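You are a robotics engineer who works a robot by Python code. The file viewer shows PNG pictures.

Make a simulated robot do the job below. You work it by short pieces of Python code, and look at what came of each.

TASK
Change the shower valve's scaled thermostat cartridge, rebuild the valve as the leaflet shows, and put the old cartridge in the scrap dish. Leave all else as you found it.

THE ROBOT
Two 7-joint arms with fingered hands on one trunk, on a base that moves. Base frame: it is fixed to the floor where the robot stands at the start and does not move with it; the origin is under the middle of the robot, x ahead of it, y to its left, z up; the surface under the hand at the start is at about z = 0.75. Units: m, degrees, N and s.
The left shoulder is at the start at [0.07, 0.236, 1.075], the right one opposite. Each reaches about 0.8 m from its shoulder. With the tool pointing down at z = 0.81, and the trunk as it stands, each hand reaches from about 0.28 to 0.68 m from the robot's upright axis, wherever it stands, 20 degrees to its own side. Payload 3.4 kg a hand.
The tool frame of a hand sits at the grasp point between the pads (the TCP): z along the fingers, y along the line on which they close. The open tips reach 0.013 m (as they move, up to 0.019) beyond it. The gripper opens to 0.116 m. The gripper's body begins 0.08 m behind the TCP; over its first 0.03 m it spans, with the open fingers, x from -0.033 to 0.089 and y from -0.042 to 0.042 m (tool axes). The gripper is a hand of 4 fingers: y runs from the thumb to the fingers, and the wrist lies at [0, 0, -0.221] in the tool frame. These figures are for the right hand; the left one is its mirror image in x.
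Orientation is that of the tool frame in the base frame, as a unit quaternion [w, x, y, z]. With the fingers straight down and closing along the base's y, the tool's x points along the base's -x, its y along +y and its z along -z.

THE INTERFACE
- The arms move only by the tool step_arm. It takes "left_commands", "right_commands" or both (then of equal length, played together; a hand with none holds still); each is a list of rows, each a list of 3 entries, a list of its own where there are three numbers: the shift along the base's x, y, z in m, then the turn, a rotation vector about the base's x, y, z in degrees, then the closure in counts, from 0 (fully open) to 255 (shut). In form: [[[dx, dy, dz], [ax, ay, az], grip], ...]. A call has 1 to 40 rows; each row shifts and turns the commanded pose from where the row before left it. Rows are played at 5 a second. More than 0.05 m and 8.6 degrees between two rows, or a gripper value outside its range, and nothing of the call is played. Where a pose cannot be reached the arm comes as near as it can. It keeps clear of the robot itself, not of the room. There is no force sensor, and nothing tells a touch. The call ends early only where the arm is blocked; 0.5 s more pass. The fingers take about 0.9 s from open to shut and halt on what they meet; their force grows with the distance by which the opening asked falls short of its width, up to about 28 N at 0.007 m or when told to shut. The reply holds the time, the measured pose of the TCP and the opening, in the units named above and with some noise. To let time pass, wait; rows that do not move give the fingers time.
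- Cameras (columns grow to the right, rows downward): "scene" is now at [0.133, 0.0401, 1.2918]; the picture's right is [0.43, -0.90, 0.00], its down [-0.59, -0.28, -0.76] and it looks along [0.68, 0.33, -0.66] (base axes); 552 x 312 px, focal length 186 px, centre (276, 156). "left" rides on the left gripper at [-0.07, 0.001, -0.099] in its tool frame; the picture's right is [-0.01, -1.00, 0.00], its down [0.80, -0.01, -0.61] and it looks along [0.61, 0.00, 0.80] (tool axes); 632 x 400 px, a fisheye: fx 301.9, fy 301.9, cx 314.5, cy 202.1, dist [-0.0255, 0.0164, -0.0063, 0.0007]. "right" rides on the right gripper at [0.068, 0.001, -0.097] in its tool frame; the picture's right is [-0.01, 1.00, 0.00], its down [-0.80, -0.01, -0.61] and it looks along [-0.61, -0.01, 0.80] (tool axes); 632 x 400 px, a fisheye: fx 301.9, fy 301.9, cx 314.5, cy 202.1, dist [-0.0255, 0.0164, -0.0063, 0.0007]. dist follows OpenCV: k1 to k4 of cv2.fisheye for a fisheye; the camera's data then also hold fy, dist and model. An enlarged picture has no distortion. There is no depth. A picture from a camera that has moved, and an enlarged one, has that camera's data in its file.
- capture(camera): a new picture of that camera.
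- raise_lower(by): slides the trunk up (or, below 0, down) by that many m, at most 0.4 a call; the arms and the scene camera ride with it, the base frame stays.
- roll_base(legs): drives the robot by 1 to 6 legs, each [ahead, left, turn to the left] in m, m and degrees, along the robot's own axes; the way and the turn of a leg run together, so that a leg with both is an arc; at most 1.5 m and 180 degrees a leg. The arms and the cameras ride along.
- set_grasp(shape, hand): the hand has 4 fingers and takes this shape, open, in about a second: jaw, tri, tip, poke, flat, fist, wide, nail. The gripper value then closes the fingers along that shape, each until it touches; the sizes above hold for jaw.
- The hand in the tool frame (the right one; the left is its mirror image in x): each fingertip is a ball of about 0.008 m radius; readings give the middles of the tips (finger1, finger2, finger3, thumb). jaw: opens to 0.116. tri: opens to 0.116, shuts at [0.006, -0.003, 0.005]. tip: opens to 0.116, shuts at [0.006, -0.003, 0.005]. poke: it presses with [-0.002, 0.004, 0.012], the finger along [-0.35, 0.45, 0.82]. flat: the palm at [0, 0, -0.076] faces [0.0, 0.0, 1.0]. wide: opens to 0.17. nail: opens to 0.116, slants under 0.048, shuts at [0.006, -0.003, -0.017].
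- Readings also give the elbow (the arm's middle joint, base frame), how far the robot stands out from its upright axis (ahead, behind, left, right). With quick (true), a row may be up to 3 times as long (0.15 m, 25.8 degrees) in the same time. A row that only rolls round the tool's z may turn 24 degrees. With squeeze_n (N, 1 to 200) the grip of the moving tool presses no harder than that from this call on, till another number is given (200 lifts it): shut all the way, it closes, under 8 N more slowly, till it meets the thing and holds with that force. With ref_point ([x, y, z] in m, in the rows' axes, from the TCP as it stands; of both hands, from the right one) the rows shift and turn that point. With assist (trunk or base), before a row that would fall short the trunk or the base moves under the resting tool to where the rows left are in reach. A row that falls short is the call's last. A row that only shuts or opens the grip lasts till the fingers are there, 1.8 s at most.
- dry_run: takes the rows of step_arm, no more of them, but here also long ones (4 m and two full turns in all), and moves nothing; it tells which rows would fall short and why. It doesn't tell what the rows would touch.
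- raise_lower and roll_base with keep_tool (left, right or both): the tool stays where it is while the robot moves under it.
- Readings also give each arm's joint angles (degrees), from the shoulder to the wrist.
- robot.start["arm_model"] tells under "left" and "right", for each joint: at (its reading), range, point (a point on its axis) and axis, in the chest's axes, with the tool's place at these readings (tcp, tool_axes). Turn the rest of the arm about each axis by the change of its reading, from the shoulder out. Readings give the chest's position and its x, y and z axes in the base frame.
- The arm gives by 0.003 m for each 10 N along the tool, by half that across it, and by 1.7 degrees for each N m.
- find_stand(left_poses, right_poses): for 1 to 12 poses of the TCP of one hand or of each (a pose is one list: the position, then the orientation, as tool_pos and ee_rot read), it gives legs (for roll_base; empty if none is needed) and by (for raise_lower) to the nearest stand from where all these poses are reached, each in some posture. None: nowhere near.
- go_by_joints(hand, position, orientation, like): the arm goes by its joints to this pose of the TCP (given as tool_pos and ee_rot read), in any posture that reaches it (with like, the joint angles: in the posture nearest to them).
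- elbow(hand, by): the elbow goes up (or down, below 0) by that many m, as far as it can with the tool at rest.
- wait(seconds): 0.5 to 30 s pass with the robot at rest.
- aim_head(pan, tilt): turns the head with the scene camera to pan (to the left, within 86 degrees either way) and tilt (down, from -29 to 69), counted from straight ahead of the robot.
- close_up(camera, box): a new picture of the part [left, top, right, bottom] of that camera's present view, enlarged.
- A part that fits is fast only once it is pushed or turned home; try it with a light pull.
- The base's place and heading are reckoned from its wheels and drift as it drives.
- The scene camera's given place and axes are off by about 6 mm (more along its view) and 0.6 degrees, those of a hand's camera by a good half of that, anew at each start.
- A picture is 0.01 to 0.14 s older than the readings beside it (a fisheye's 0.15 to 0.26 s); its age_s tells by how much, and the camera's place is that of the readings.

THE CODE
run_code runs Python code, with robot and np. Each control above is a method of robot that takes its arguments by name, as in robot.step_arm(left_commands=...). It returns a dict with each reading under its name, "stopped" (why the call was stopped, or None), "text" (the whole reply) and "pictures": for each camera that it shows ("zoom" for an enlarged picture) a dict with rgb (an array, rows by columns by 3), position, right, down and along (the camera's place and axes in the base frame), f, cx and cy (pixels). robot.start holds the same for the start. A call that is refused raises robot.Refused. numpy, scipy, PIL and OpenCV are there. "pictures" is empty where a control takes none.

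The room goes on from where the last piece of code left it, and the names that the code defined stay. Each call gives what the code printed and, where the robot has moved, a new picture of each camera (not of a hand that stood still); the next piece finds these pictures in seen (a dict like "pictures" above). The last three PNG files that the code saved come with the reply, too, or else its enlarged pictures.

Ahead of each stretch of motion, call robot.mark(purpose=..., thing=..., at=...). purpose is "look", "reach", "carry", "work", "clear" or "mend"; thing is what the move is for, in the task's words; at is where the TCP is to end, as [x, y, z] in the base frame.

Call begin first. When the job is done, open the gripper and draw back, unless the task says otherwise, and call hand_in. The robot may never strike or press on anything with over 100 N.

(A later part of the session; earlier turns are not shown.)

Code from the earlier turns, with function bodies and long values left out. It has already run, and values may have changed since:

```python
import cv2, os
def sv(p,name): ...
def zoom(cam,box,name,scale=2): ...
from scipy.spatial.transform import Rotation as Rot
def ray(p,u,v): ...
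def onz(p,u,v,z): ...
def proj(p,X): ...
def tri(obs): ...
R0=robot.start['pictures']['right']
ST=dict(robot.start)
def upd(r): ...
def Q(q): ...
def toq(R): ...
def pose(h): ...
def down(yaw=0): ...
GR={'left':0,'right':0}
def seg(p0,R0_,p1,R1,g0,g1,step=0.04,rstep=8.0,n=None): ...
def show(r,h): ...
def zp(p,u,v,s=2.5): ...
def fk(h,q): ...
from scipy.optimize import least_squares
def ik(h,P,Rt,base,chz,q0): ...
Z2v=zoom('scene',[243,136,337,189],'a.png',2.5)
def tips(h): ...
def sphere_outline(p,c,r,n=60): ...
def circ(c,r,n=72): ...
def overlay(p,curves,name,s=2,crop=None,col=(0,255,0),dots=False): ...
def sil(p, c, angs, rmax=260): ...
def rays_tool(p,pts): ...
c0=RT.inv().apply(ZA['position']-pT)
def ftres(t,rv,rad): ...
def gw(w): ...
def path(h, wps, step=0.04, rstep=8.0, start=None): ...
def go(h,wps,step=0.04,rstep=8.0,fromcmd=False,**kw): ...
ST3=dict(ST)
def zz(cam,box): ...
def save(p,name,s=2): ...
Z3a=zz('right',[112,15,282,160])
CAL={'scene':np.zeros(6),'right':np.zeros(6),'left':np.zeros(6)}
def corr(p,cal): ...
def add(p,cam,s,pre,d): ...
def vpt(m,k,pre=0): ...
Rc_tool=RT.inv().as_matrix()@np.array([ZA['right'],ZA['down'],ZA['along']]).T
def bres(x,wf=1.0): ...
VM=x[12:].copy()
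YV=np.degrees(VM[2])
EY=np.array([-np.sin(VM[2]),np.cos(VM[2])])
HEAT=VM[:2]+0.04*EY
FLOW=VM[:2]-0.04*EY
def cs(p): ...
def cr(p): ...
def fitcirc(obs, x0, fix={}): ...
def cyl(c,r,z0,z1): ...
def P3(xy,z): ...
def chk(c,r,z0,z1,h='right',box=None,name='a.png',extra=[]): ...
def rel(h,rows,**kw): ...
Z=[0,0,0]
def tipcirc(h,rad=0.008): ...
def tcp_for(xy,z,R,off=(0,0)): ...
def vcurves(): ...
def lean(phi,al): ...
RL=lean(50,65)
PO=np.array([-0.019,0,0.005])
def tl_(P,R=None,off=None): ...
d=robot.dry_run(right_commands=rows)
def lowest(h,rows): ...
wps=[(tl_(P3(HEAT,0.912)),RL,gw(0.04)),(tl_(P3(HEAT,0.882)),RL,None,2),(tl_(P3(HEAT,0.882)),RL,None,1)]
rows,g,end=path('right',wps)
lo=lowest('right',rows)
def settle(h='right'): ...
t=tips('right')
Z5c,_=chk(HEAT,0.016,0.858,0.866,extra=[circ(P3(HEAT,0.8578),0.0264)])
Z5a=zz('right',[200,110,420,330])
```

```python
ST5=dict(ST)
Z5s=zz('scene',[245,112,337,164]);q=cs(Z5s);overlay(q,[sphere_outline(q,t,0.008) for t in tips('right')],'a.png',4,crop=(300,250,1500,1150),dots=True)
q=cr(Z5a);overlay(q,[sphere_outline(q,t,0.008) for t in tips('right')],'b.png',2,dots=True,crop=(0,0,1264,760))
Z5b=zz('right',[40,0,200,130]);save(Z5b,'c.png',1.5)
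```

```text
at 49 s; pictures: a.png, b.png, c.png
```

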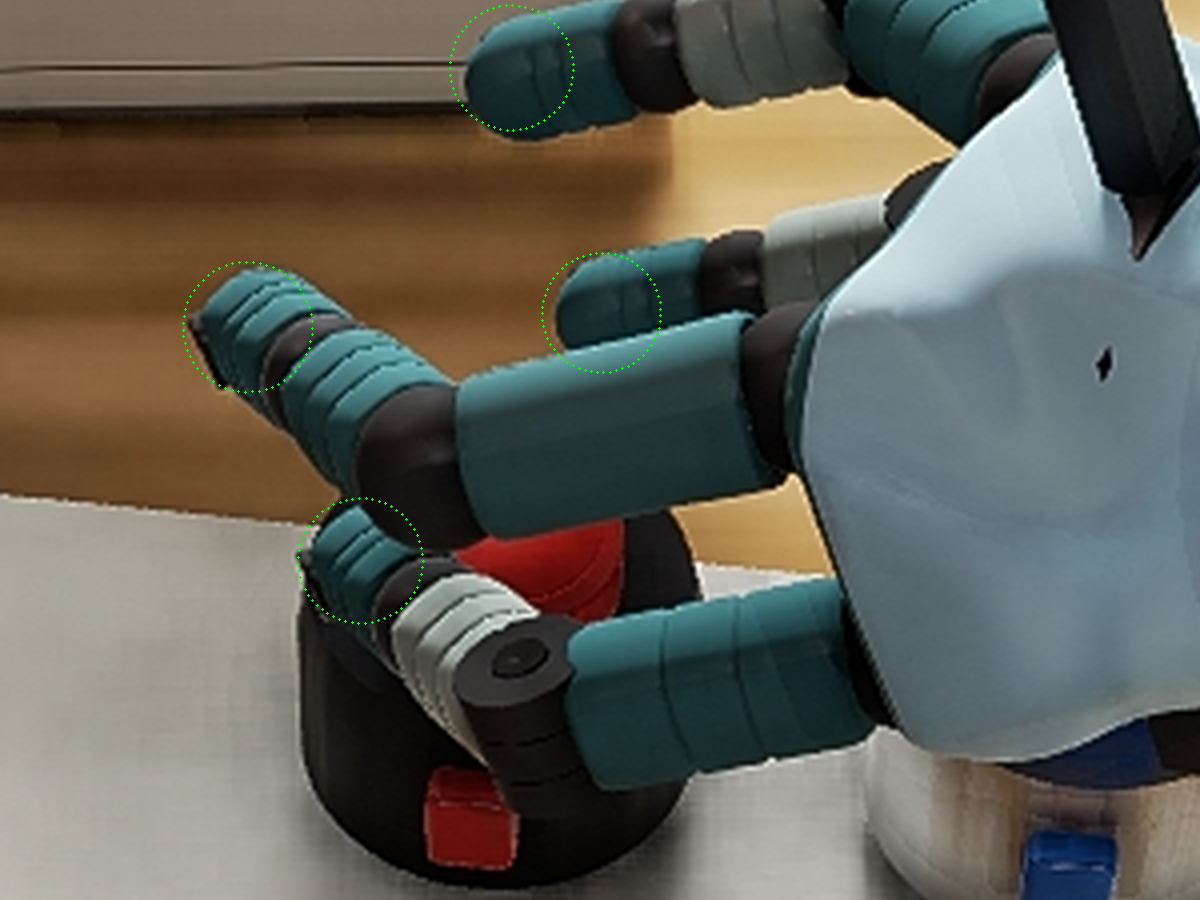

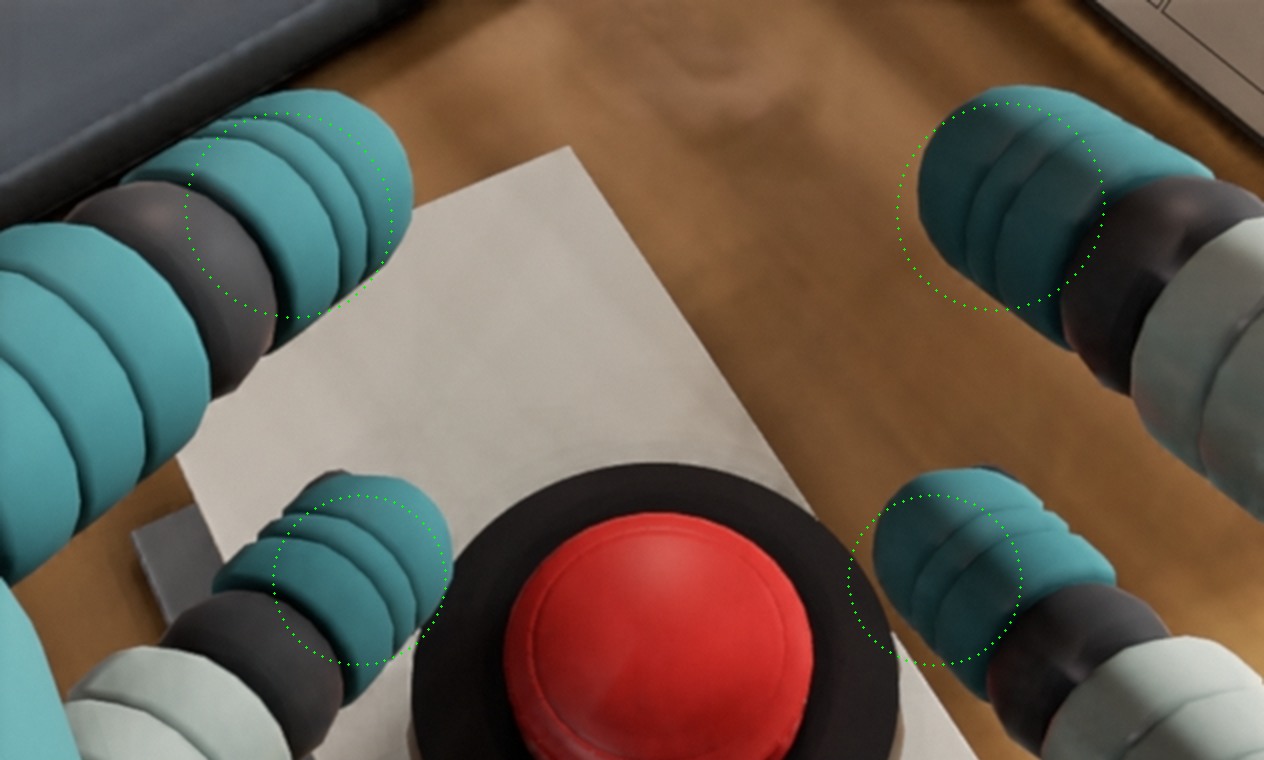

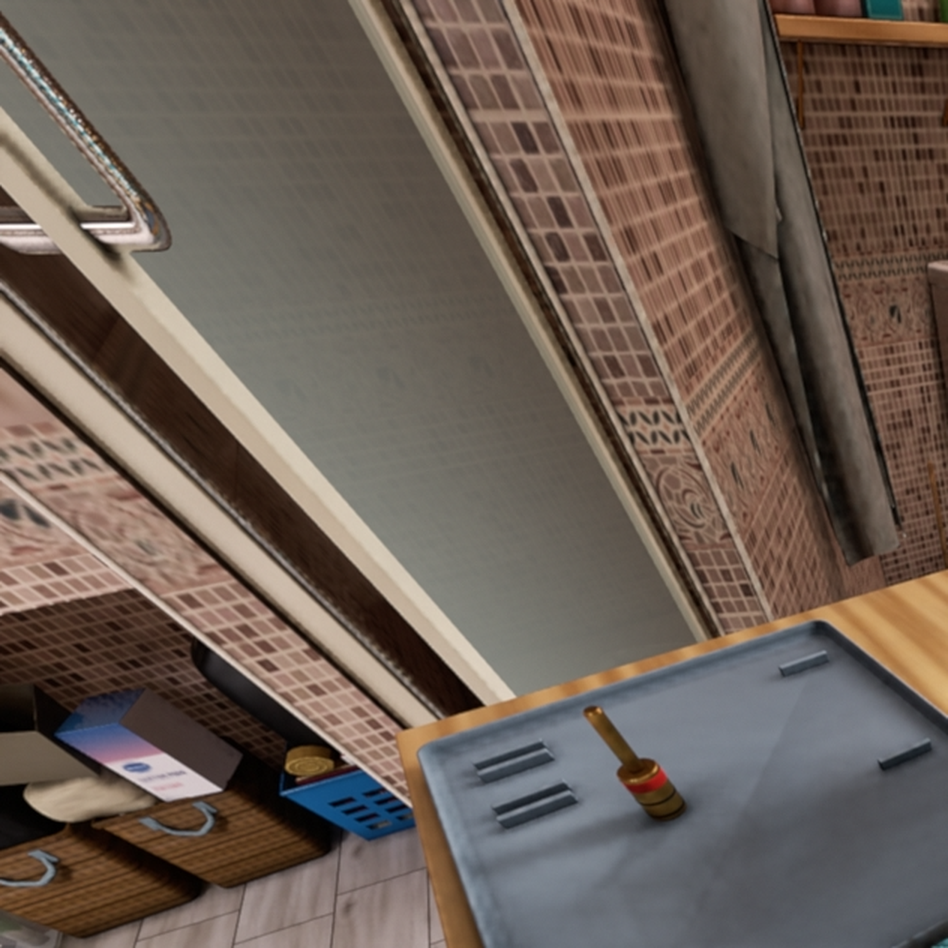

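```python
def camtool(p,st,h='right'):
    P=np.array(st[h+'_tool_pos']);R=Q(st[h+'_ee_rot'])
    Rc=np.array([p['right'],p['down'],p['along']]).T
    return R.inv().apply(p['position']-P)*1000,(Rot.from_matrix(R.inv().as_matrix()@Rc)*Rot.from_matrix(Rc_tool).inv()).as_rotvec(degrees=True)
print(camtool(R0,robot.start));print(camtool(Z3a,ST3));print(camtool(Z5a,ST5));print(ST5['right_ee_rot'],np.linalg.norm(ST5['right_ee_rot']))
print(np.array(ST5['right_fingertips']))
ch=np.array(ST5['chest axes']);p_,R_,_=fk('right',ST5['right_joint angles']);print(ch.T@p_+np.array(ST5['chest position']),ch@p_+np.array(ST5['chest position']),ST5['right_tool_pos'])
```

```text
(array([ 69.5057,   0.9643, -98.3415]), array([-0.1574,  0.1961, -0.1773]))
(array([ 67.3068,   0.4799, -96.8326]), array([-0.0506,  0.1521,  0.0205]))
(array([ 69.2663,   2.1319, -97.5113]), array([-0.0414,  0.0219,  0.0444]))
[-0.225, 0.764, 0.358, 0.487] 0.9998269850329106
[[ 0.019   0.0279  0.0046]
 [-0.0192  0.0264  0.0046]
 [-0.0191 -0.0279  0.0054]
 [ 0.0186 -0.0286  0.0055]]
[ 0.7221 -0.1576  0.9061] [ 0.7247 -0.1198  0.908 ] [0.7237, -0.1557, 0.9052]
at 49 s; pictures: none, as the robot has not moved
```

```python
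CAMT={'right':(c0+Rc_tool@CAL['right'][:3],Rc_tool@Rot.from_rotvec(CAL['right'][3:]).as_matrix())}
print(CAMT)
def ct(p,h='right',st=None):
    # picture with its pose taken from the tool reading and the fitted mount
    st=ST if st is None else st
    P=np.array(st[h+'_tool_pos']);R=Q(st[h+'_ee_rot']).as_matrix();q=dict(p)
    q['position']=P+R@CAMT[h][0];q['right'],q['down'],q['along']=(R@CAMT[h][1]).T
    return q
def teal(v): return (v[...,1]>v[...,0]*1.18+4)&(v[...,2]>v[...,0]*1.12+3)&(v[...,1]>v[...,2]*0.86)
def find_edges(p,curve,W,noteal=True,minc=3.0,sig=1.0):
    img=cv2.GaussianBlur(p['rgb'].astype(np.float32),(0,0),sig);uv=proj(p,curve)
    tg=np.gradient(uv,axis=0);tg/=np.linalg.norm(tg,axis=1)[:,None]+1e-9;nr=np.c_[-tg[:,1],tg[:,0]]
    s=np.arange(-W,W+0.01,0.5);U=uv[:,None,:]+s[None,:,None]*nr[:,None,:];H,Wd=img.shape[:2]
    ok=(U[...,0].min(1)>1)&(U[...,1].min(1)>1)&(U[...,0].max(1)<Wd-2)&(U[...,1].max(1)<H-2)
    v=cv2.remap(img,U[...,0].astype(np.float32),U[...,1].astype(np.float32),cv2.INTER_LINEAR)
    if noteal: ok&=~teal(v).any(1)
    g=np.linalg.norm(v[:,2:]-v[:,:-2],axis=2);i=g.argmax(1);n=np.arange(len(i));ok&=(i>0)&(i<g.shape[1]-1)&(g[n,i]>minc)
    i=np.clip(i,1,g.shape[1]-2);a,b,c=g[n,i-1],g[n,i],g[n,i+1];d=0.5*(a-c)/np.minimum(a-2*b+c,-1e-6)
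    pts=uv+(s[i+1]+0.5*np.clip(d,-1,1))[:,None]*nr
    return pts,nr,ok
def edgefit(items,x0,prior,Ws=(20,10,5,3),**kw):
    # items: list of (pic, fn(x)->list of 3D curves); prior: sigma of each parameter
    x0=np.array(x0,float);x=x0.copy();prior=np.array(prior,float)
    for W in Ws:
        E=[[find_edges(p,c,W,**kw) for c in fn(x)] for p,fn in items]
        def f(y):
            out=[]
            for (p,fn),e in zip(items,E):
                for c,(pts,nr,ok) in zip(fn(y),e): out.append(((proj(p,c)-pts)*nr).sum(1)[ok])
            return np.r_[np.concatenate(out),(y-x0)/prior]
        s=least_squares(f,x,loss='cauchy',f_scale=max(0.7,W/6),x_scale=prior);x=s.x
    rs=s.fun[:-len(x)]
    return x,dict(n=len(rs),inl=int((abs(rs)<1).sum()),med=round(float(np.median(abs(rs))),2))
def arc(c,r,a0=0,a1=360,n=90):
    t=np.radians(np.linspace(a0,a1,n));return np.array(c)+r*np.c_[np.cos(t),np.sin(t),0*t]
# knob and cap sizes from the earlier views, hand pose tied to the plate's edges
def lines(names): return [np.linspace(vpt(VM,a),vpt(VM,b),60)[2:-2] for a,b in names]
q=cr(Z3a);qs=cs(Z2v)
x_,inf=edgefit([(q,lambda x:[c+x[:3] for c in lines([('plfr','plbr'),('plbr','plbl'),('bafr','babr')])+[arc(P3(FLOW,x[3]),x[4])]]),(qs,lambda x:[arc(P3(FLOW,x[3]),x[4])])],[0,0,0,0.8578,0.0264],[0.002,0.002,0.001,0.002,0.001],Ws=(5,3,3));print(x_,inf)
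q=ct(Z5c)
x_,inf=edgefit([(q,lambda x:[arc(x,0.0264)])],P3(HEAT+[0.001,0.001],0.858),[0.005]*3);print(x_,inf)
overlay(q,[arc(x_,0.0264)]+cyl(x_,0.016,x_[2],x_[2]+0.008),'a.png',1.5,dots=True)
t=tips('right');print((t[1]+t[2])/2-x_)
```

```text
{'right': (array([ 0.072 ,  0.0004, -0.1077]), array([[-0.0116, -0.7948, -0.6069],
       [ 0.9998, -0.01  , -0.0062],
       [-0.0011, -0.6068,  0.7948]]))}
[-0.0003 -0.0002 -0.      0.8578  0.0265] {'n': 254, 'inl': 243, 'med': 0.15}
[ 0.7197 -0.1587  0.8607] {'n': 81, 'inl': 81, 'med': 0.14}
[0.0012 0.0006 0.025 ]
at 49 s; pictures: a.png
```

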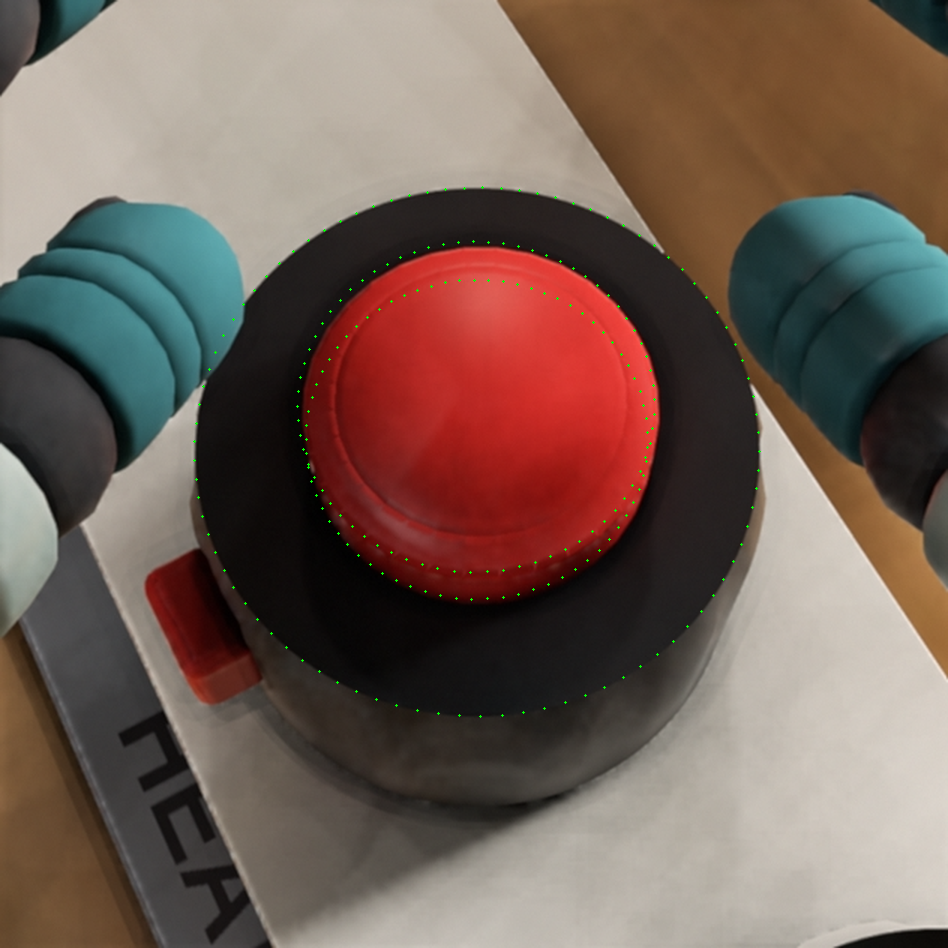

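```python
def look(c,w=80,h='right'):
    ph=robot.capture(camera=h)['pictures'][h];uv=proj(ct(ph,h),np.array(c))
    w=min(w,uv[0],uv[1],631-uv[0],399-uv[1]) if min(uv[0],uv[1],631-uv[0],399-uv[1])>25 else w
    return ct(zz(h,[max(0,uv[0]-w),max(0,uv[1]-w),min(632,uv[0]+w),min(400,uv[1]+w)]),h)
def loc(c,rad,w=80,h='right',name='a.png',extra=None,prior=(0.005,0.005,0.005),a0=0,a1=360,Ws=(20,10,5,3),q=None,**kw):
    q=look(c,w,h) if q is None else q
    x,inf=edgefit([(q,lambda x:[arc(x,rad,a0,a1)])],c,prior,Ws=Ws,**kw)
    print('loc',x,inf)
    if name: overlay(q,[arc(x,rad)]+(extra(x) if extra else []),name,1.5,dots=True)
    return x,q
def steps(d,n,g,hold=2): return [[(np.array(d)/n).tolist(),Z,g]]*n+[[Z,Z,g]]*hold
robot.mark(purpose='reach',thing='red cap',at=tl_(P3(HEAT,0.866)).tolist())
g=GR['right']
r=rel('right',steps([-0.0012,-0.0006,-0.013],2,g,0)+steps([0,0,-0.0048],2,g,2))
x_,q=loc([0.7197,-0.1587,0.8602],0.0265,extra=lambda x:cyl(x,0.016,x[2],x[2]+0.007))
t=tips('right');print(t[1:3],(t[1]+t[2])/2-x_)
```

```text
t 50.5 stopped None right pos [ 0.7236 -0.1565  0.8864] rot [  71.8   33.4 -112.9] w 0.0383
loc [ 0.7201 -0.1595  0.859 ] {'n': 71, 'inl': 71, 'med': 0.13}
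[[ 0.7414 -0.1765  0.8672]
 [ 0.7001 -0.1412  0.8667]] [0.0007 0.0007 0.0079]
at 51 s; pictures: scene, right, a.png
```

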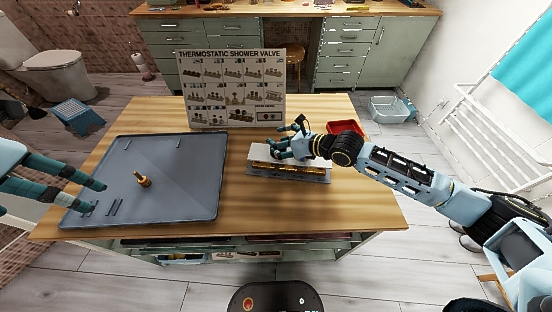

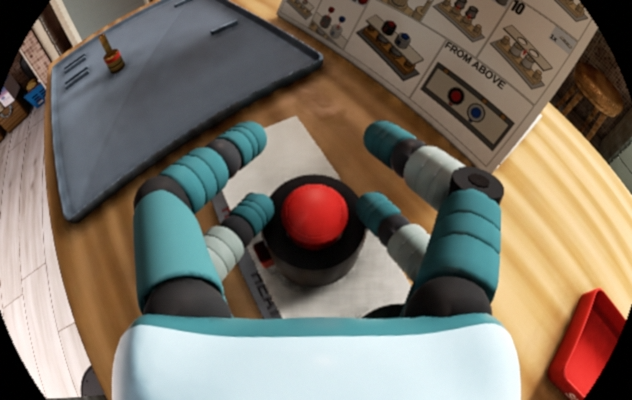

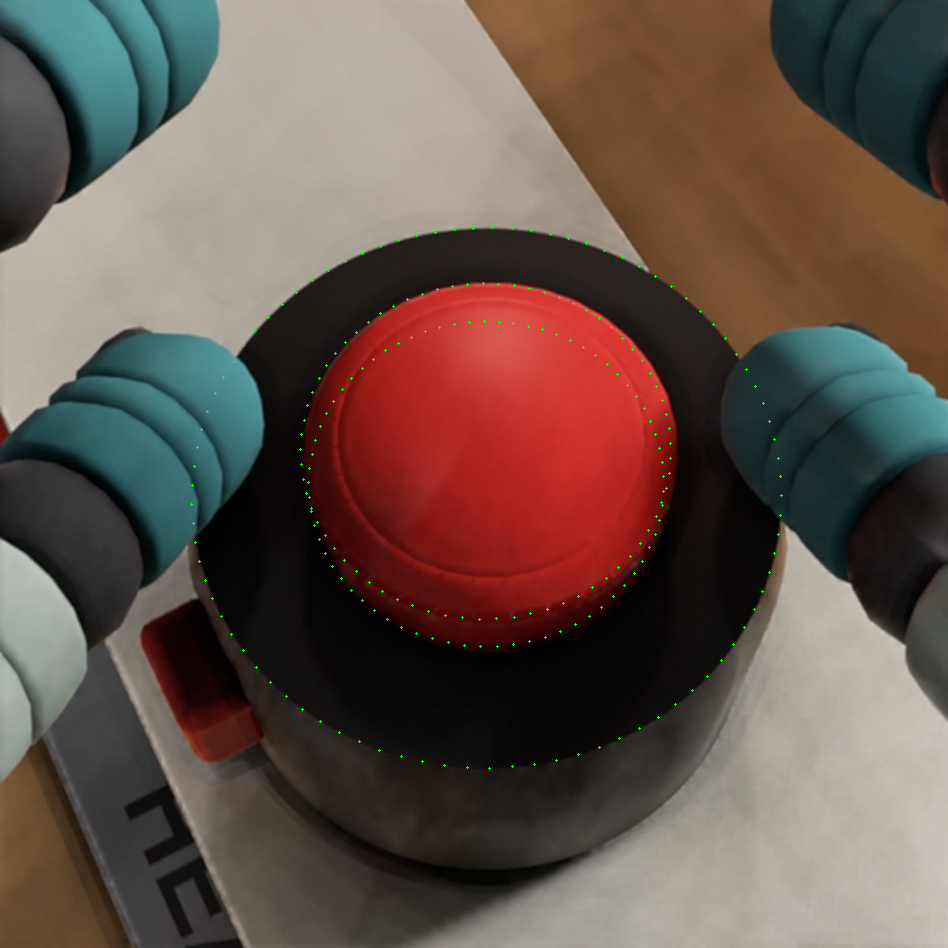

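```python
r=rel('right',[[[-0.0006,-0.0007,-0.0006],Z,g],[Z,Z,255],[Z,Z,255]],squeeze_n=28)
print(np.array(ST['right_fingertips']))
x_,q=loc(x_,0.0265,extra=lambda x:cyl(x,0.016,x[2],x[2]+0.007));t=tips('right');print(t[1:3],(t[1]+t[2])/2-x_)
ft_=np.array(ST['right_fingertips'])
if ft_[1,1]-ft_[2,1]>0.042:
    robot.mark(purpose='work',thing='red cap',at=(pose('right')[0]+[0,0,0.012]).tolist())
    r=rel('right',steps([0,0,0.012],6,255,2));print(np.array(ST['right_fingertips']))
    x2,q=loc(x_,0.0265,name='b.png',extra=lambda x:cyl(x,0.016,x[2],x[2]+0.007));t=tips('right');print(t[1:3],(t[1]+t[2])/2-x2)
```

```text
t 56.0 stopped None right pos [ 0.7231 -0.1567  0.8859] rot [  72.    33.4 -112.9] w 0.0077
[[ 0.0189  0.0059  0.0035]
 [-0.0189  0.023   0.005 ]
 [-0.0186 -0.024   0.0057]
 [ 0.0192 -0.003   0.0029]]
loc [ 0.7201 -0.1594  0.8593] {'n': 63, 'inl': 63, 'med': 0.22}
[[ 0.7386 -0.1742  0.8667]
 [ 0.703  -0.1434  0.8666]] [0.0007 0.0006 0.0073]
t 58.5 stopped None right pos [ 0.722  -0.1577  0.898 ] rot [  71.7   33.3 -113.1] w 0.0001
[[ 0.0192  0.0048  0.0047]
 [-0.0189  0.0083  0.003 ]
 [-0.0191 -0.002   0.002 ]
 [ 0.0198 -0.0004  0.003 ]]
loc [ 0.719  -0.1595  0.8591] {'n': 65, 'inl': 58, 'med': 0.22}
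[[ 0.725  -0.1672  0.8797]
 [ 0.7164 -0.1613  0.8799]] [ 0.0017 -0.0048  0.0207]
at 59 s; pictures: scene, right, a.png, b.png
```

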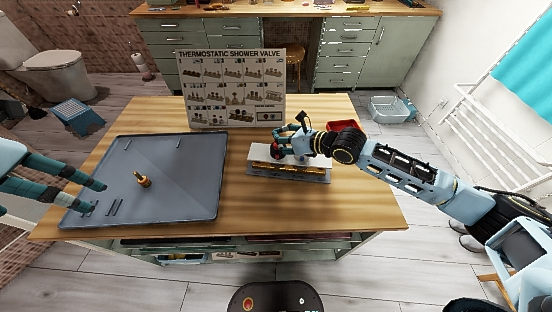

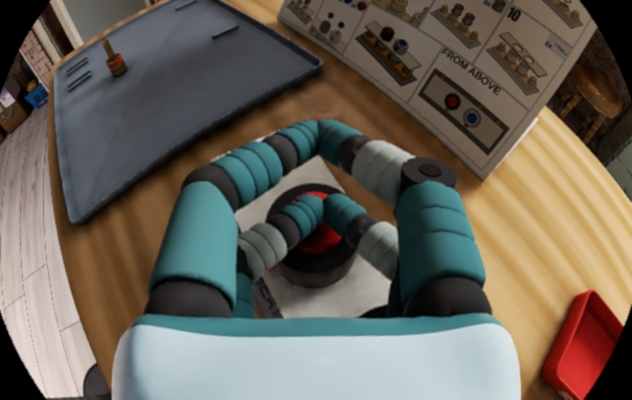

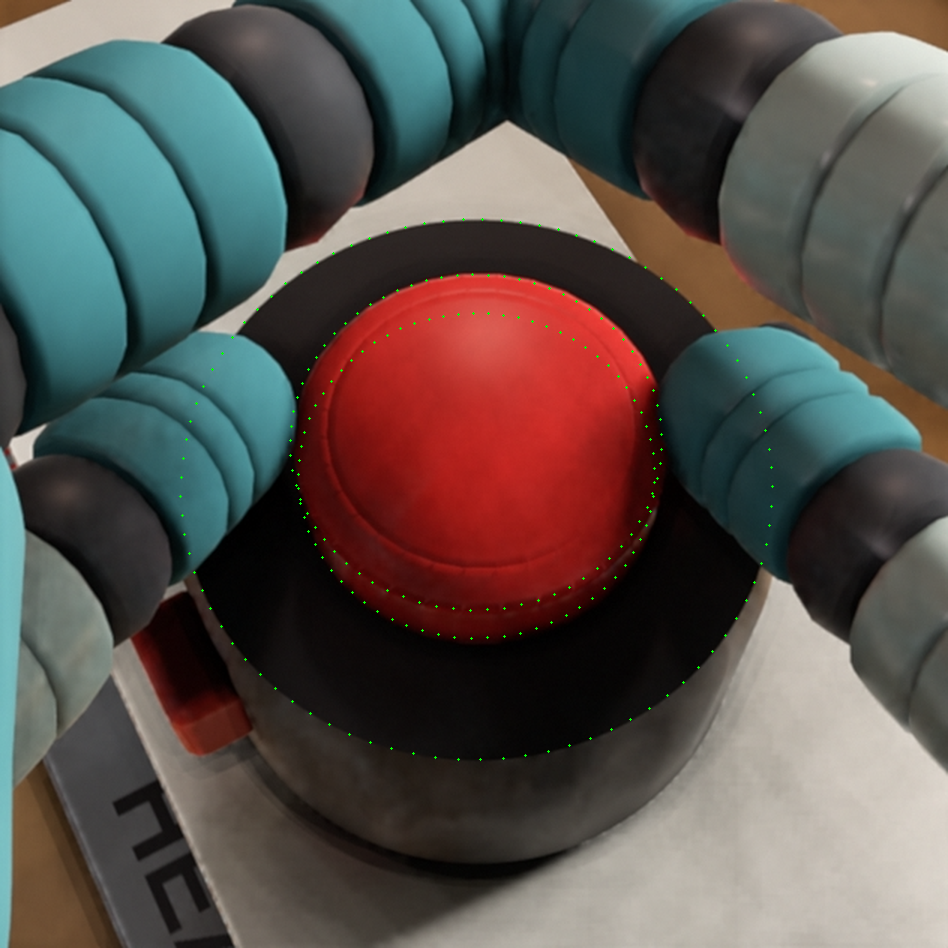

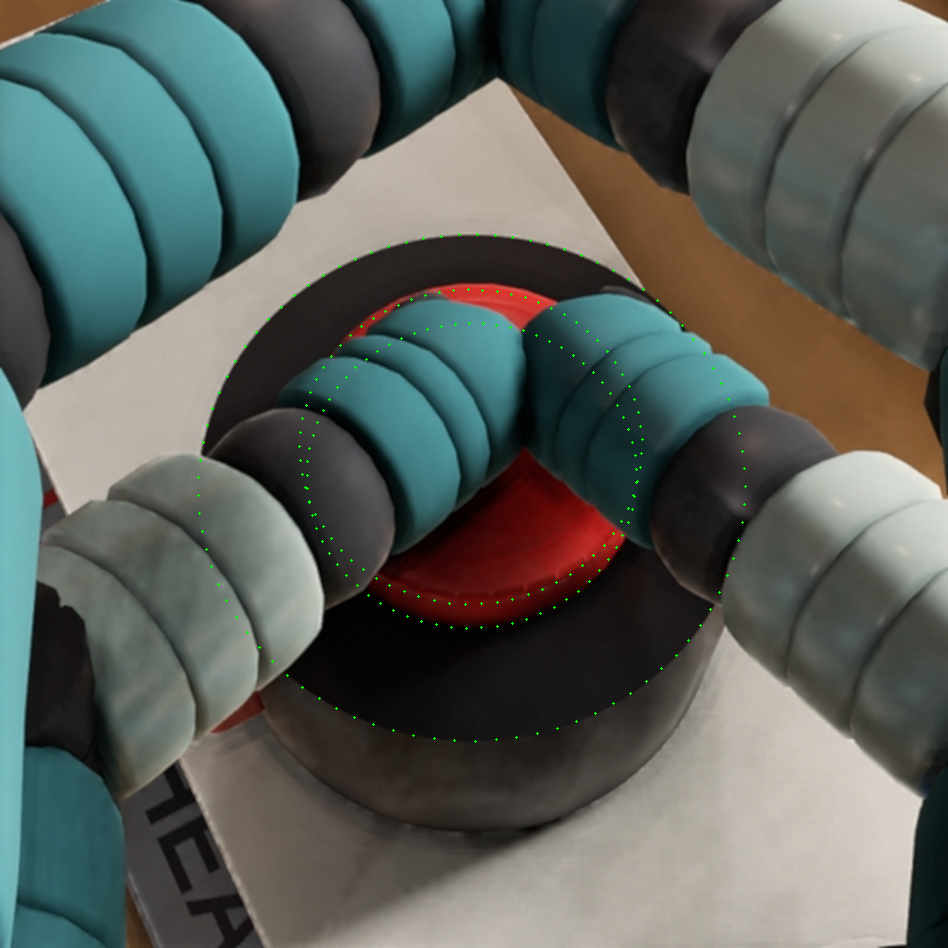

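```python
RP=down(YV-90)
robot.mark(purpose='reach',thing='heat knob',at=P3(HEAT,0.848).tolist())
wps=[(P3(HEAT,0.915),RP,gw(0.058)),(P3(HEAT,0.885),RP,None,2),(P3(HEAT,0.885),RP,None,2)]
GR['right']=gw(0.01)
rows,g,end=path('right',wps);lo=lowest('right',rows);print(lo)
print(robot.dry_run(right_commands=rows)['text'])
r=go('right',wps);print(ST['right_joint angles'])
x_,q=loc(P3(HEAT,0.858),0.0265,w=95,extra=lambda x:cyl(x,0.016,x[2],x[2]+0.007))
print(tips('right').mean(0)-x_)
```

```text
[0.8697 0.872  0.8747 0.8777 0.8811 0.8849 0.8892 0.8939 0.899  0.884  0.869  0.869  0.869 ]
every row is in reach
right fingertips at the last pose, as now bent (base frame): [[0.729, -0.142, 0.88], [0.724, -0.18, 0.882], [0.714, -0.178, 0.883], [0.723, -0.141, 0.882]]
t 61.4 stopped None right pos [ 0.7209 -0.1601  0.8834] rot [   0.     0.1 -102. ] w 0.0574
   err mm [ 1.   0.4 -1.6] rows 13 chest [0.1876, -0.111, 1.1327]
[79.9, 11.6, -79.1, 68.3, 77.5, -94.3, 65.3]
loc [ 0.719  -0.1601  0.857 ] {'n': 82, 'inl': 80, 'med': 0.17}
[0.0022 0.0003 0.0214]
at 61 s; pictures: scene, right, a.png
```

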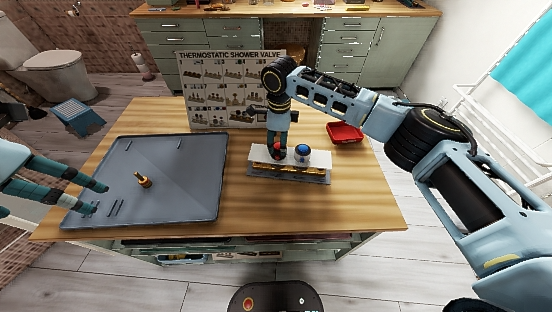

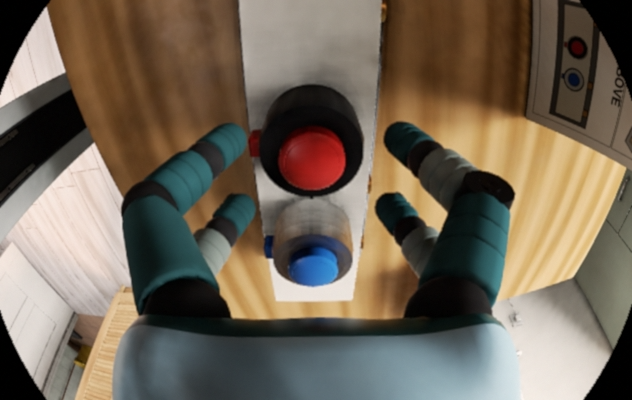

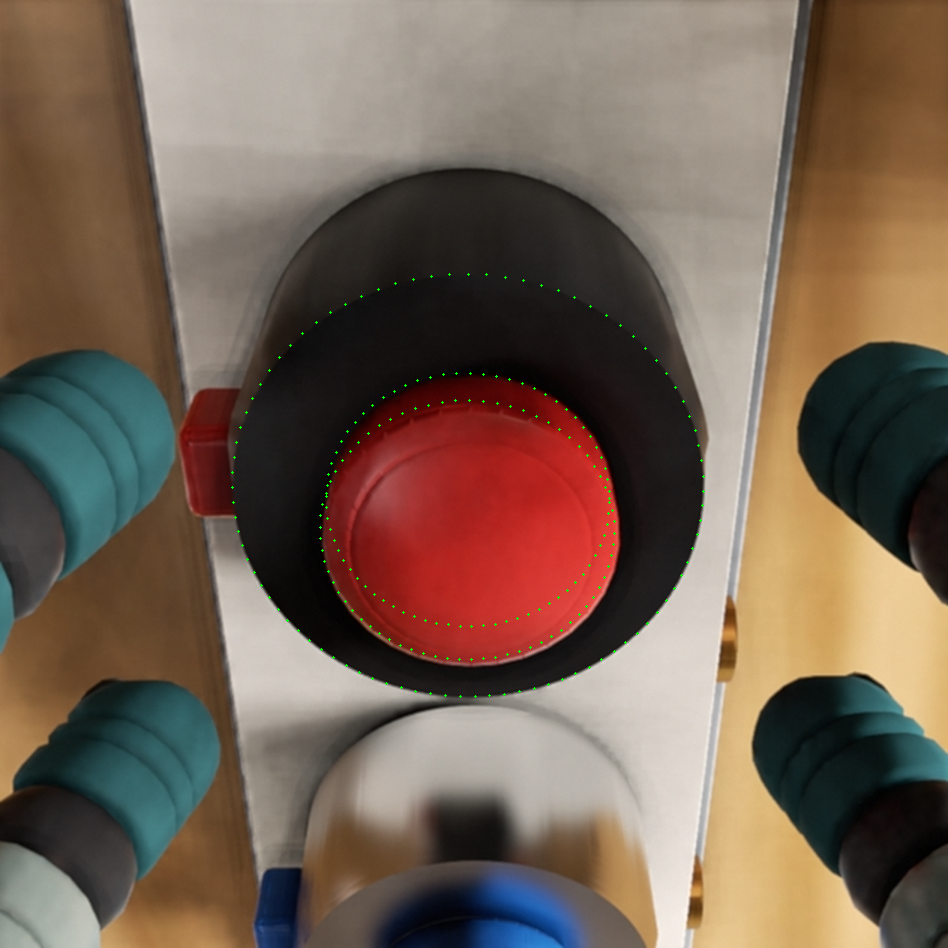

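```python
g=GR['right']
r=rel('right',steps([-0.002,-0.0003,-0.029],2,g,0)+steps([0,0,-0.009],2,g,1))
r=rel('right',[[Z,Z,255],[Z,Z,255]],squeeze_n=28)
print(np.array(ST['right_fingertips']));tipcirc('right')
x_,q=loc(x_,0.0265,w=95,extra=lambda x:cyl(x,0.016,x[2],x[2]+0.007))
def intool(X,h='right'):
    p,R=pose(h);return R.inv().apply(np.array(X)-p)
print('knob top in tool',intool(x_));TEACH={'black':(dict(ST),x_,q)}
```

```text
t 62.7 stopped None right pos [ 0.7185 -0.1606  0.8477] rot [   0.     0.1 -102. ] w 0.0574
t 64.6 stopped None right pos [ 0.7184 -0.1607  0.8475] rot [   0.1    0.1 -102. ] w 0.0378
[[ 0.0186  0.0269  0.0045]
 [-0.0189  0.0275  0.0039]
 [-0.0188 -0.0253  0.0053]
 [ 0.0192 -0.025   0.0041]]
tips centre [ 0.7193 -0.1612] r 0.0243 res [-0.2  0.2 -0.2  0.2] z [0.843  0.8435 0.8422 0.8435]
loc [ 0.7194 -0.1604  0.8602] {'n': 75, 'inl': 73, 'med': 0.3}
knob top in tool [ 0.0005  0.0009 -0.0127]
at 65 s; pictures: scene, right, a.png
```

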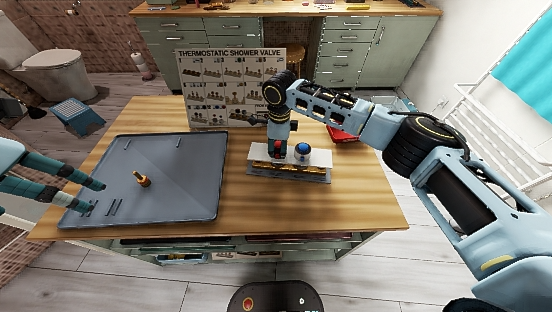

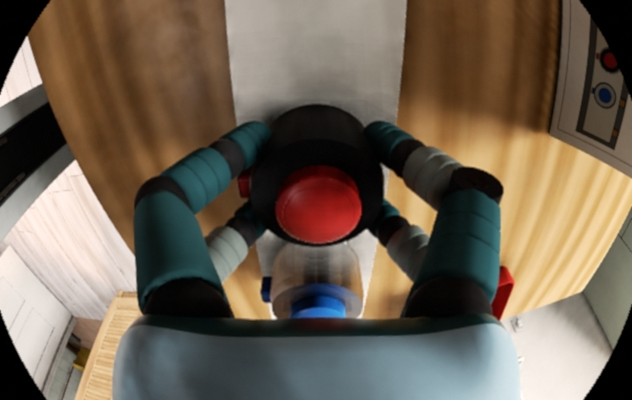

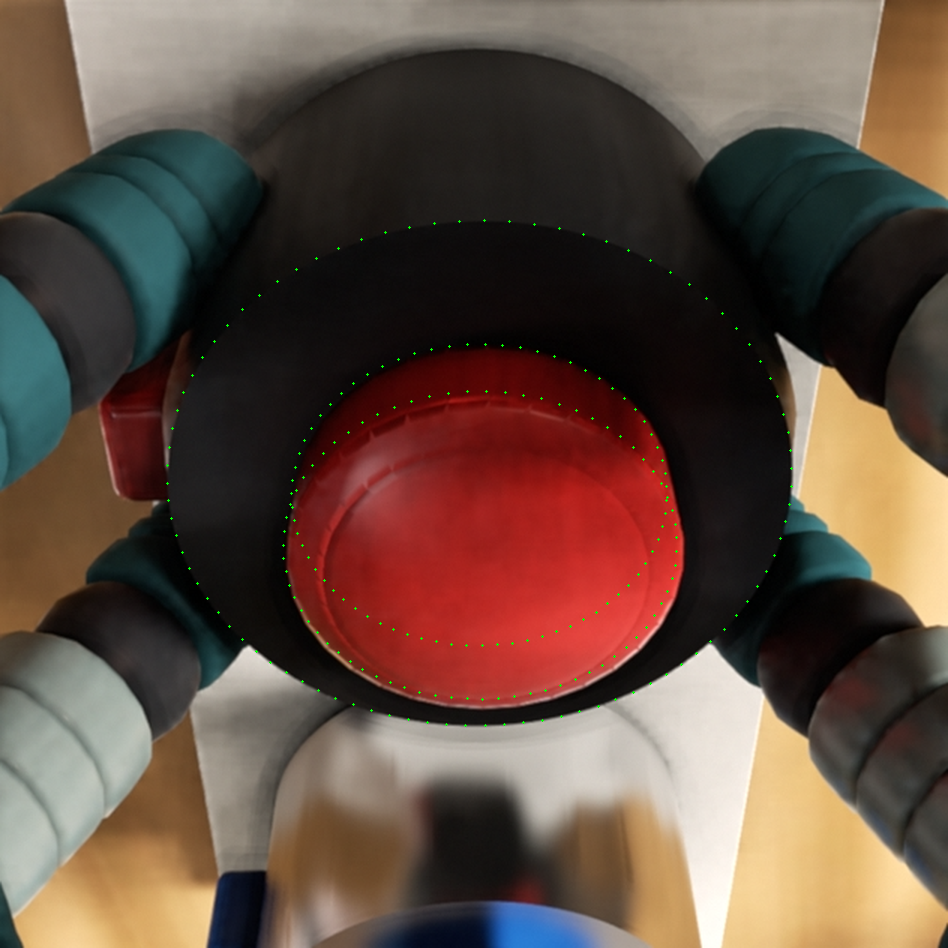

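```python
robot.mark(purpose='work',thing='heat knob',at=P3(HEAT,0.89).tolist())
r=rel('right',steps([-0.0005,0,0.005],3,255,2))
print(np.array(ST['right_fingertips']))
x2,q=loc(x_+[0,0,0.002],0.0265,w=95,name=None);print('knob top in tool',intool(x2))
Zs=zz('scene',[240,135,332,187]);overlay(cs(Zs),vcurves(),'a.png',3,dots=True)
```

```text
t 66.0 stopped None right pos [ 0.7189 -0.1592  0.8522] rot [   0.     0.1 -102. ] w 0.0359
[[ 0.019   0.0248  0.0036]
 [-0.0189  0.0236  0.0038]
 [-0.0184 -0.0232  0.0035]
 [ 0.0186 -0.023   0.0024]]
loc [ 0.7198 -0.1588  0.8652] {'n': 70, 'inl': 61, 'med': 0.58}
knob top in tool [ 0.0006  0.0008 -0.013 ]
at 66 s; pictures: scene, right, a.png
```

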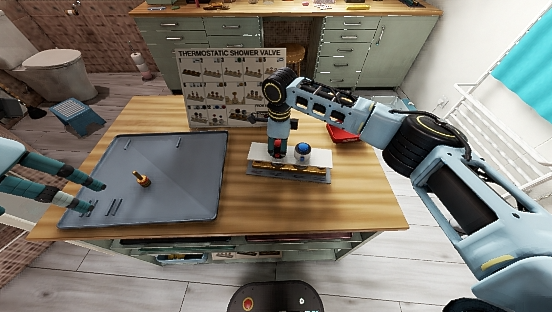

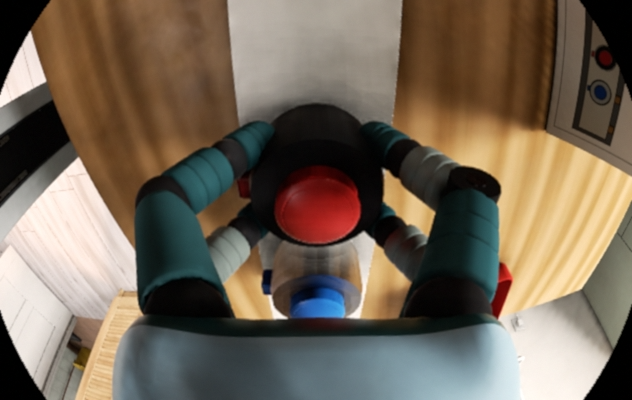

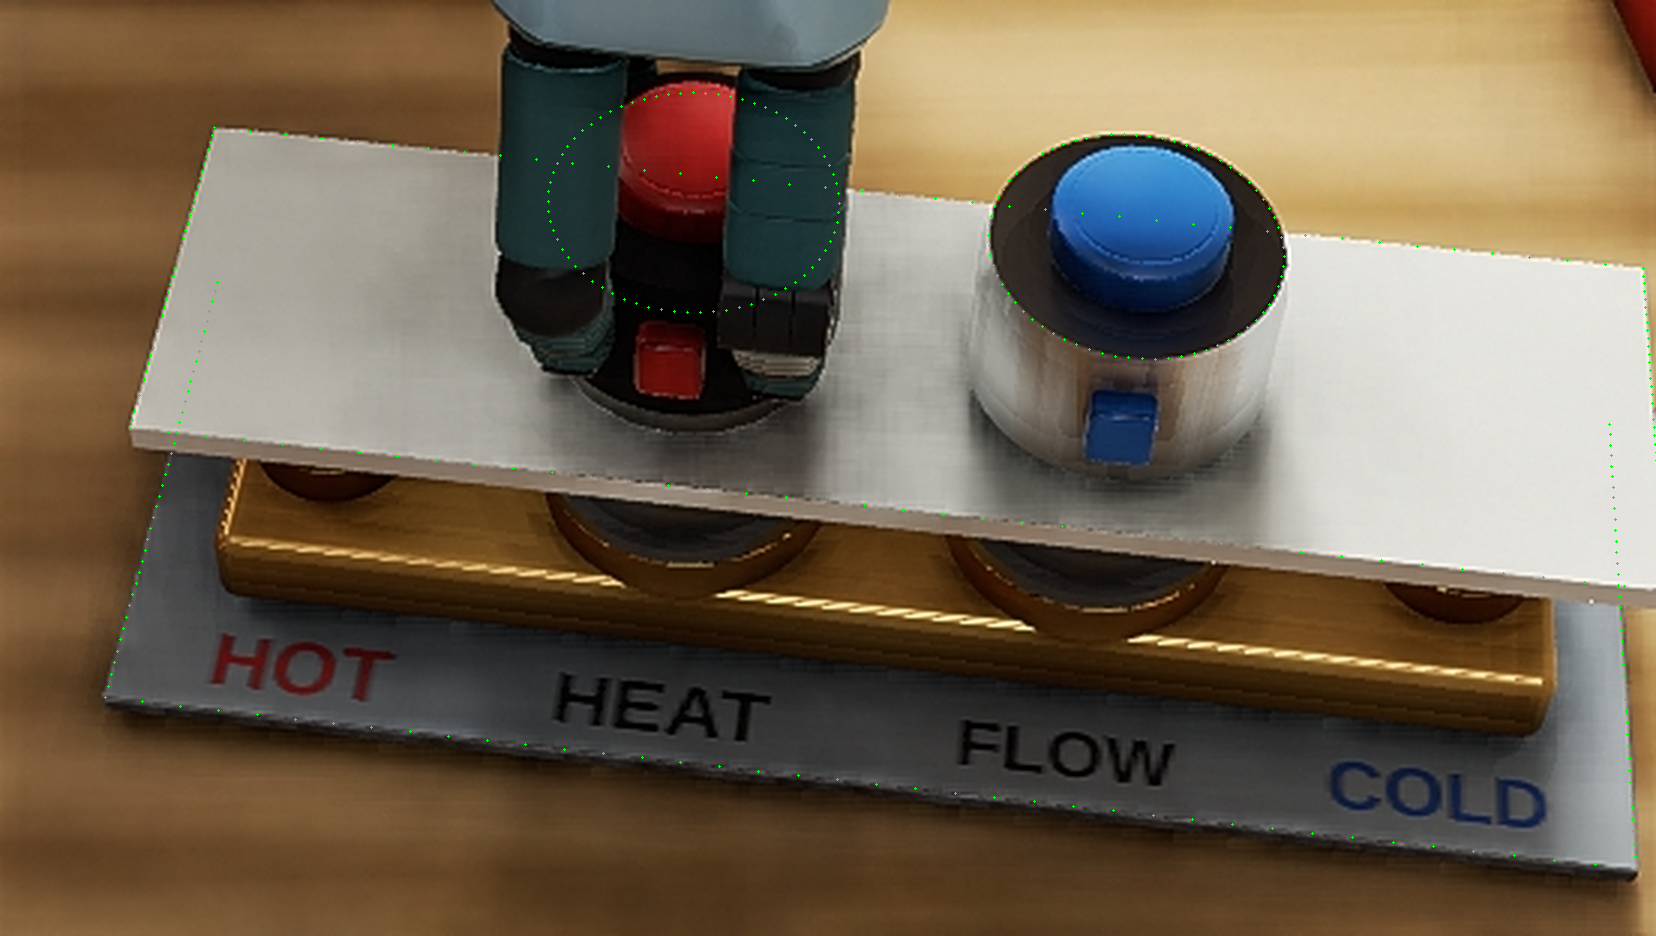

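```python
PC=np.array([0.555,-0.20]);PK_B=PC+0.1*EY;PK_C=PC-0.1*EY;print(PK_B,PK_C)
robot.mark(purpose='carry',thing='heat knob',at=P3(PK_B,0.773).tolist())
r=rel('right',steps([0,0,0.024],4,255,0)+steps([0,0,0.02],2,255,0),squeeze_n=14)
print(np.array(ST['right_fingertips']))
Zs=zz('scene',[240,125,332,177]);save(Zs,'a.png',3)
```

```text
[ 0.576  -0.1022] [ 0.534  -0.2978]
t 67.7 stopped None right pos [ 0.7169 -0.1606  0.8972] rot [   0.3    0.1 -102. ] w 0.0335
[[ 0.0194  0.024   0.0036]
 [-0.0191  0.0225  0.0037]
 [-0.019  -0.0227  0.0038]
 [ 0.019  -0.0221  0.0023]]
at 68 s; pictures: scene, right, a.png
```

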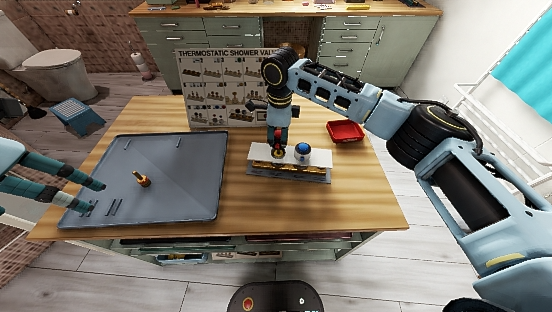

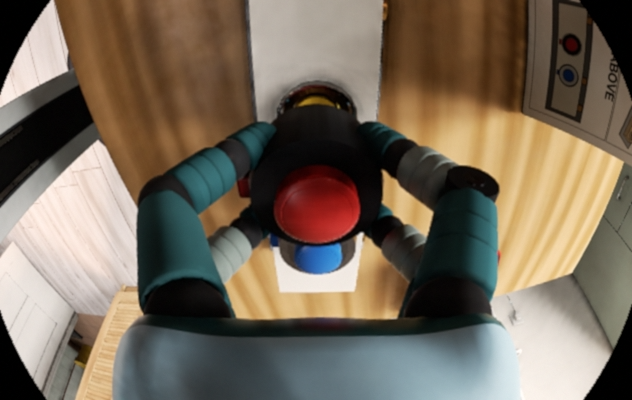

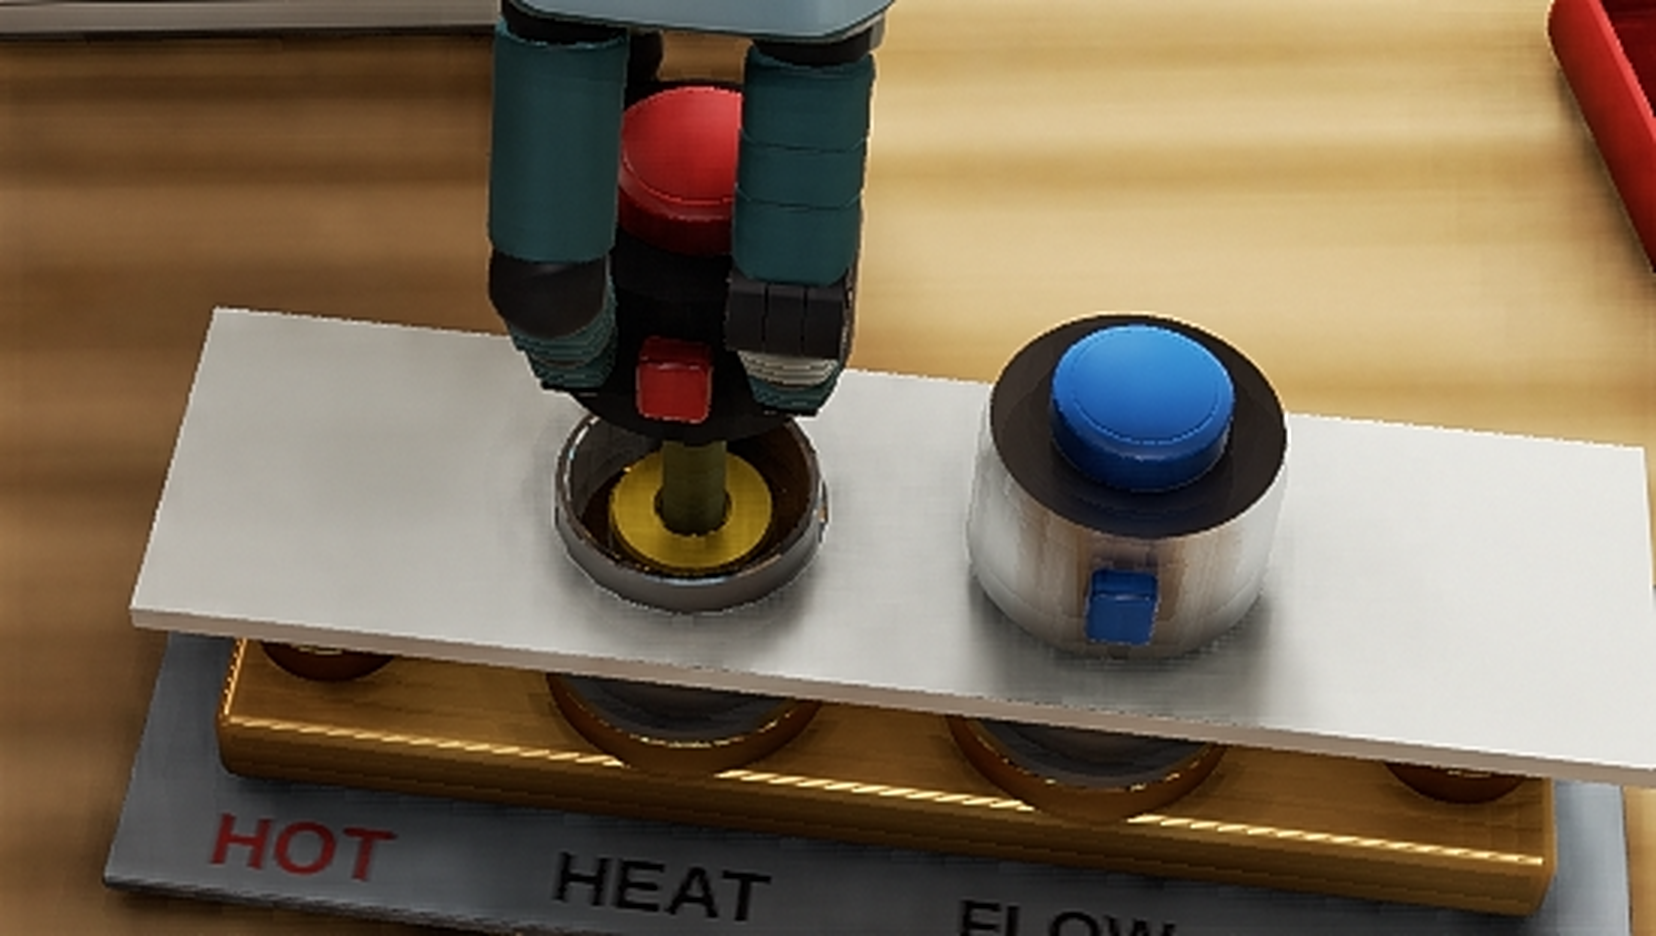

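```python
PK_B=np.array([0.56,-0.205]);PK_C=np.array([0.545,-0.29]);ZT=0.7498
robot.mark(purpose='carry',thing='heat knob',at=P3(PK_B,0.765).tolist())
r=go('right',[([0.63,-0.185,0.885],RP,None,3),([0.575,-0.2,0.83],RP,None,2),(P3(PK_B,0.785),RP,None,2),(P3(PK_B,0.772),RP,None,2),(P3(PK_B,0.772),RP,None,1)])
print(np.array(ST['right_fingertips']))
p,R=pose('right');x2,q=loc(p+R.apply([0.0006,0.0008,-0.013]),0.0265,w=95,name='b.png');print('knob top in tool',intool(x2))
def sview(c,name,curves=[],w=46,s=3,crop=None):
    ps=robot.capture(camera='scene')['pictures']['scene'];uv=proj(cs(ps),np.array(c))
    q=cs(zz('scene',[uv[0]-w,uv[1]-w*0.565,uv[0]+w,uv[1]+w*0.565]));overlay(q,curves,name,s,crop=crop,dots=True);return q
_=sview(p,'a.png',[arc(x2-[0,0,0.0285],0.028),arc(P3(x2,ZT),0.028)])
```

```text
t 70.3 stopped None right pos [ 0.5602 -0.2039  0.7711] rot [   0.     0.1 -102. ] w 0.0335
   err mm [ 0.2  1.1 -0.9] rows 10 chest [0.1856, -0.1128, 1.1245]
[[ 0.0194  0.024   0.0036]
 [-0.0191  0.0225  0.0037]
 [-0.019  -0.0227  0.0038]
 [ 0.019  -0.0221  0.0023]]
loc [ 0.5609 -0.2036  0.7836] {'n': 57, 'inl': 52, 'med': 0.38}
knob top in tool [ 0.0005  0.0006 -0.0125]
at 70 s; pictures: scene, right, b.png, a.png
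```

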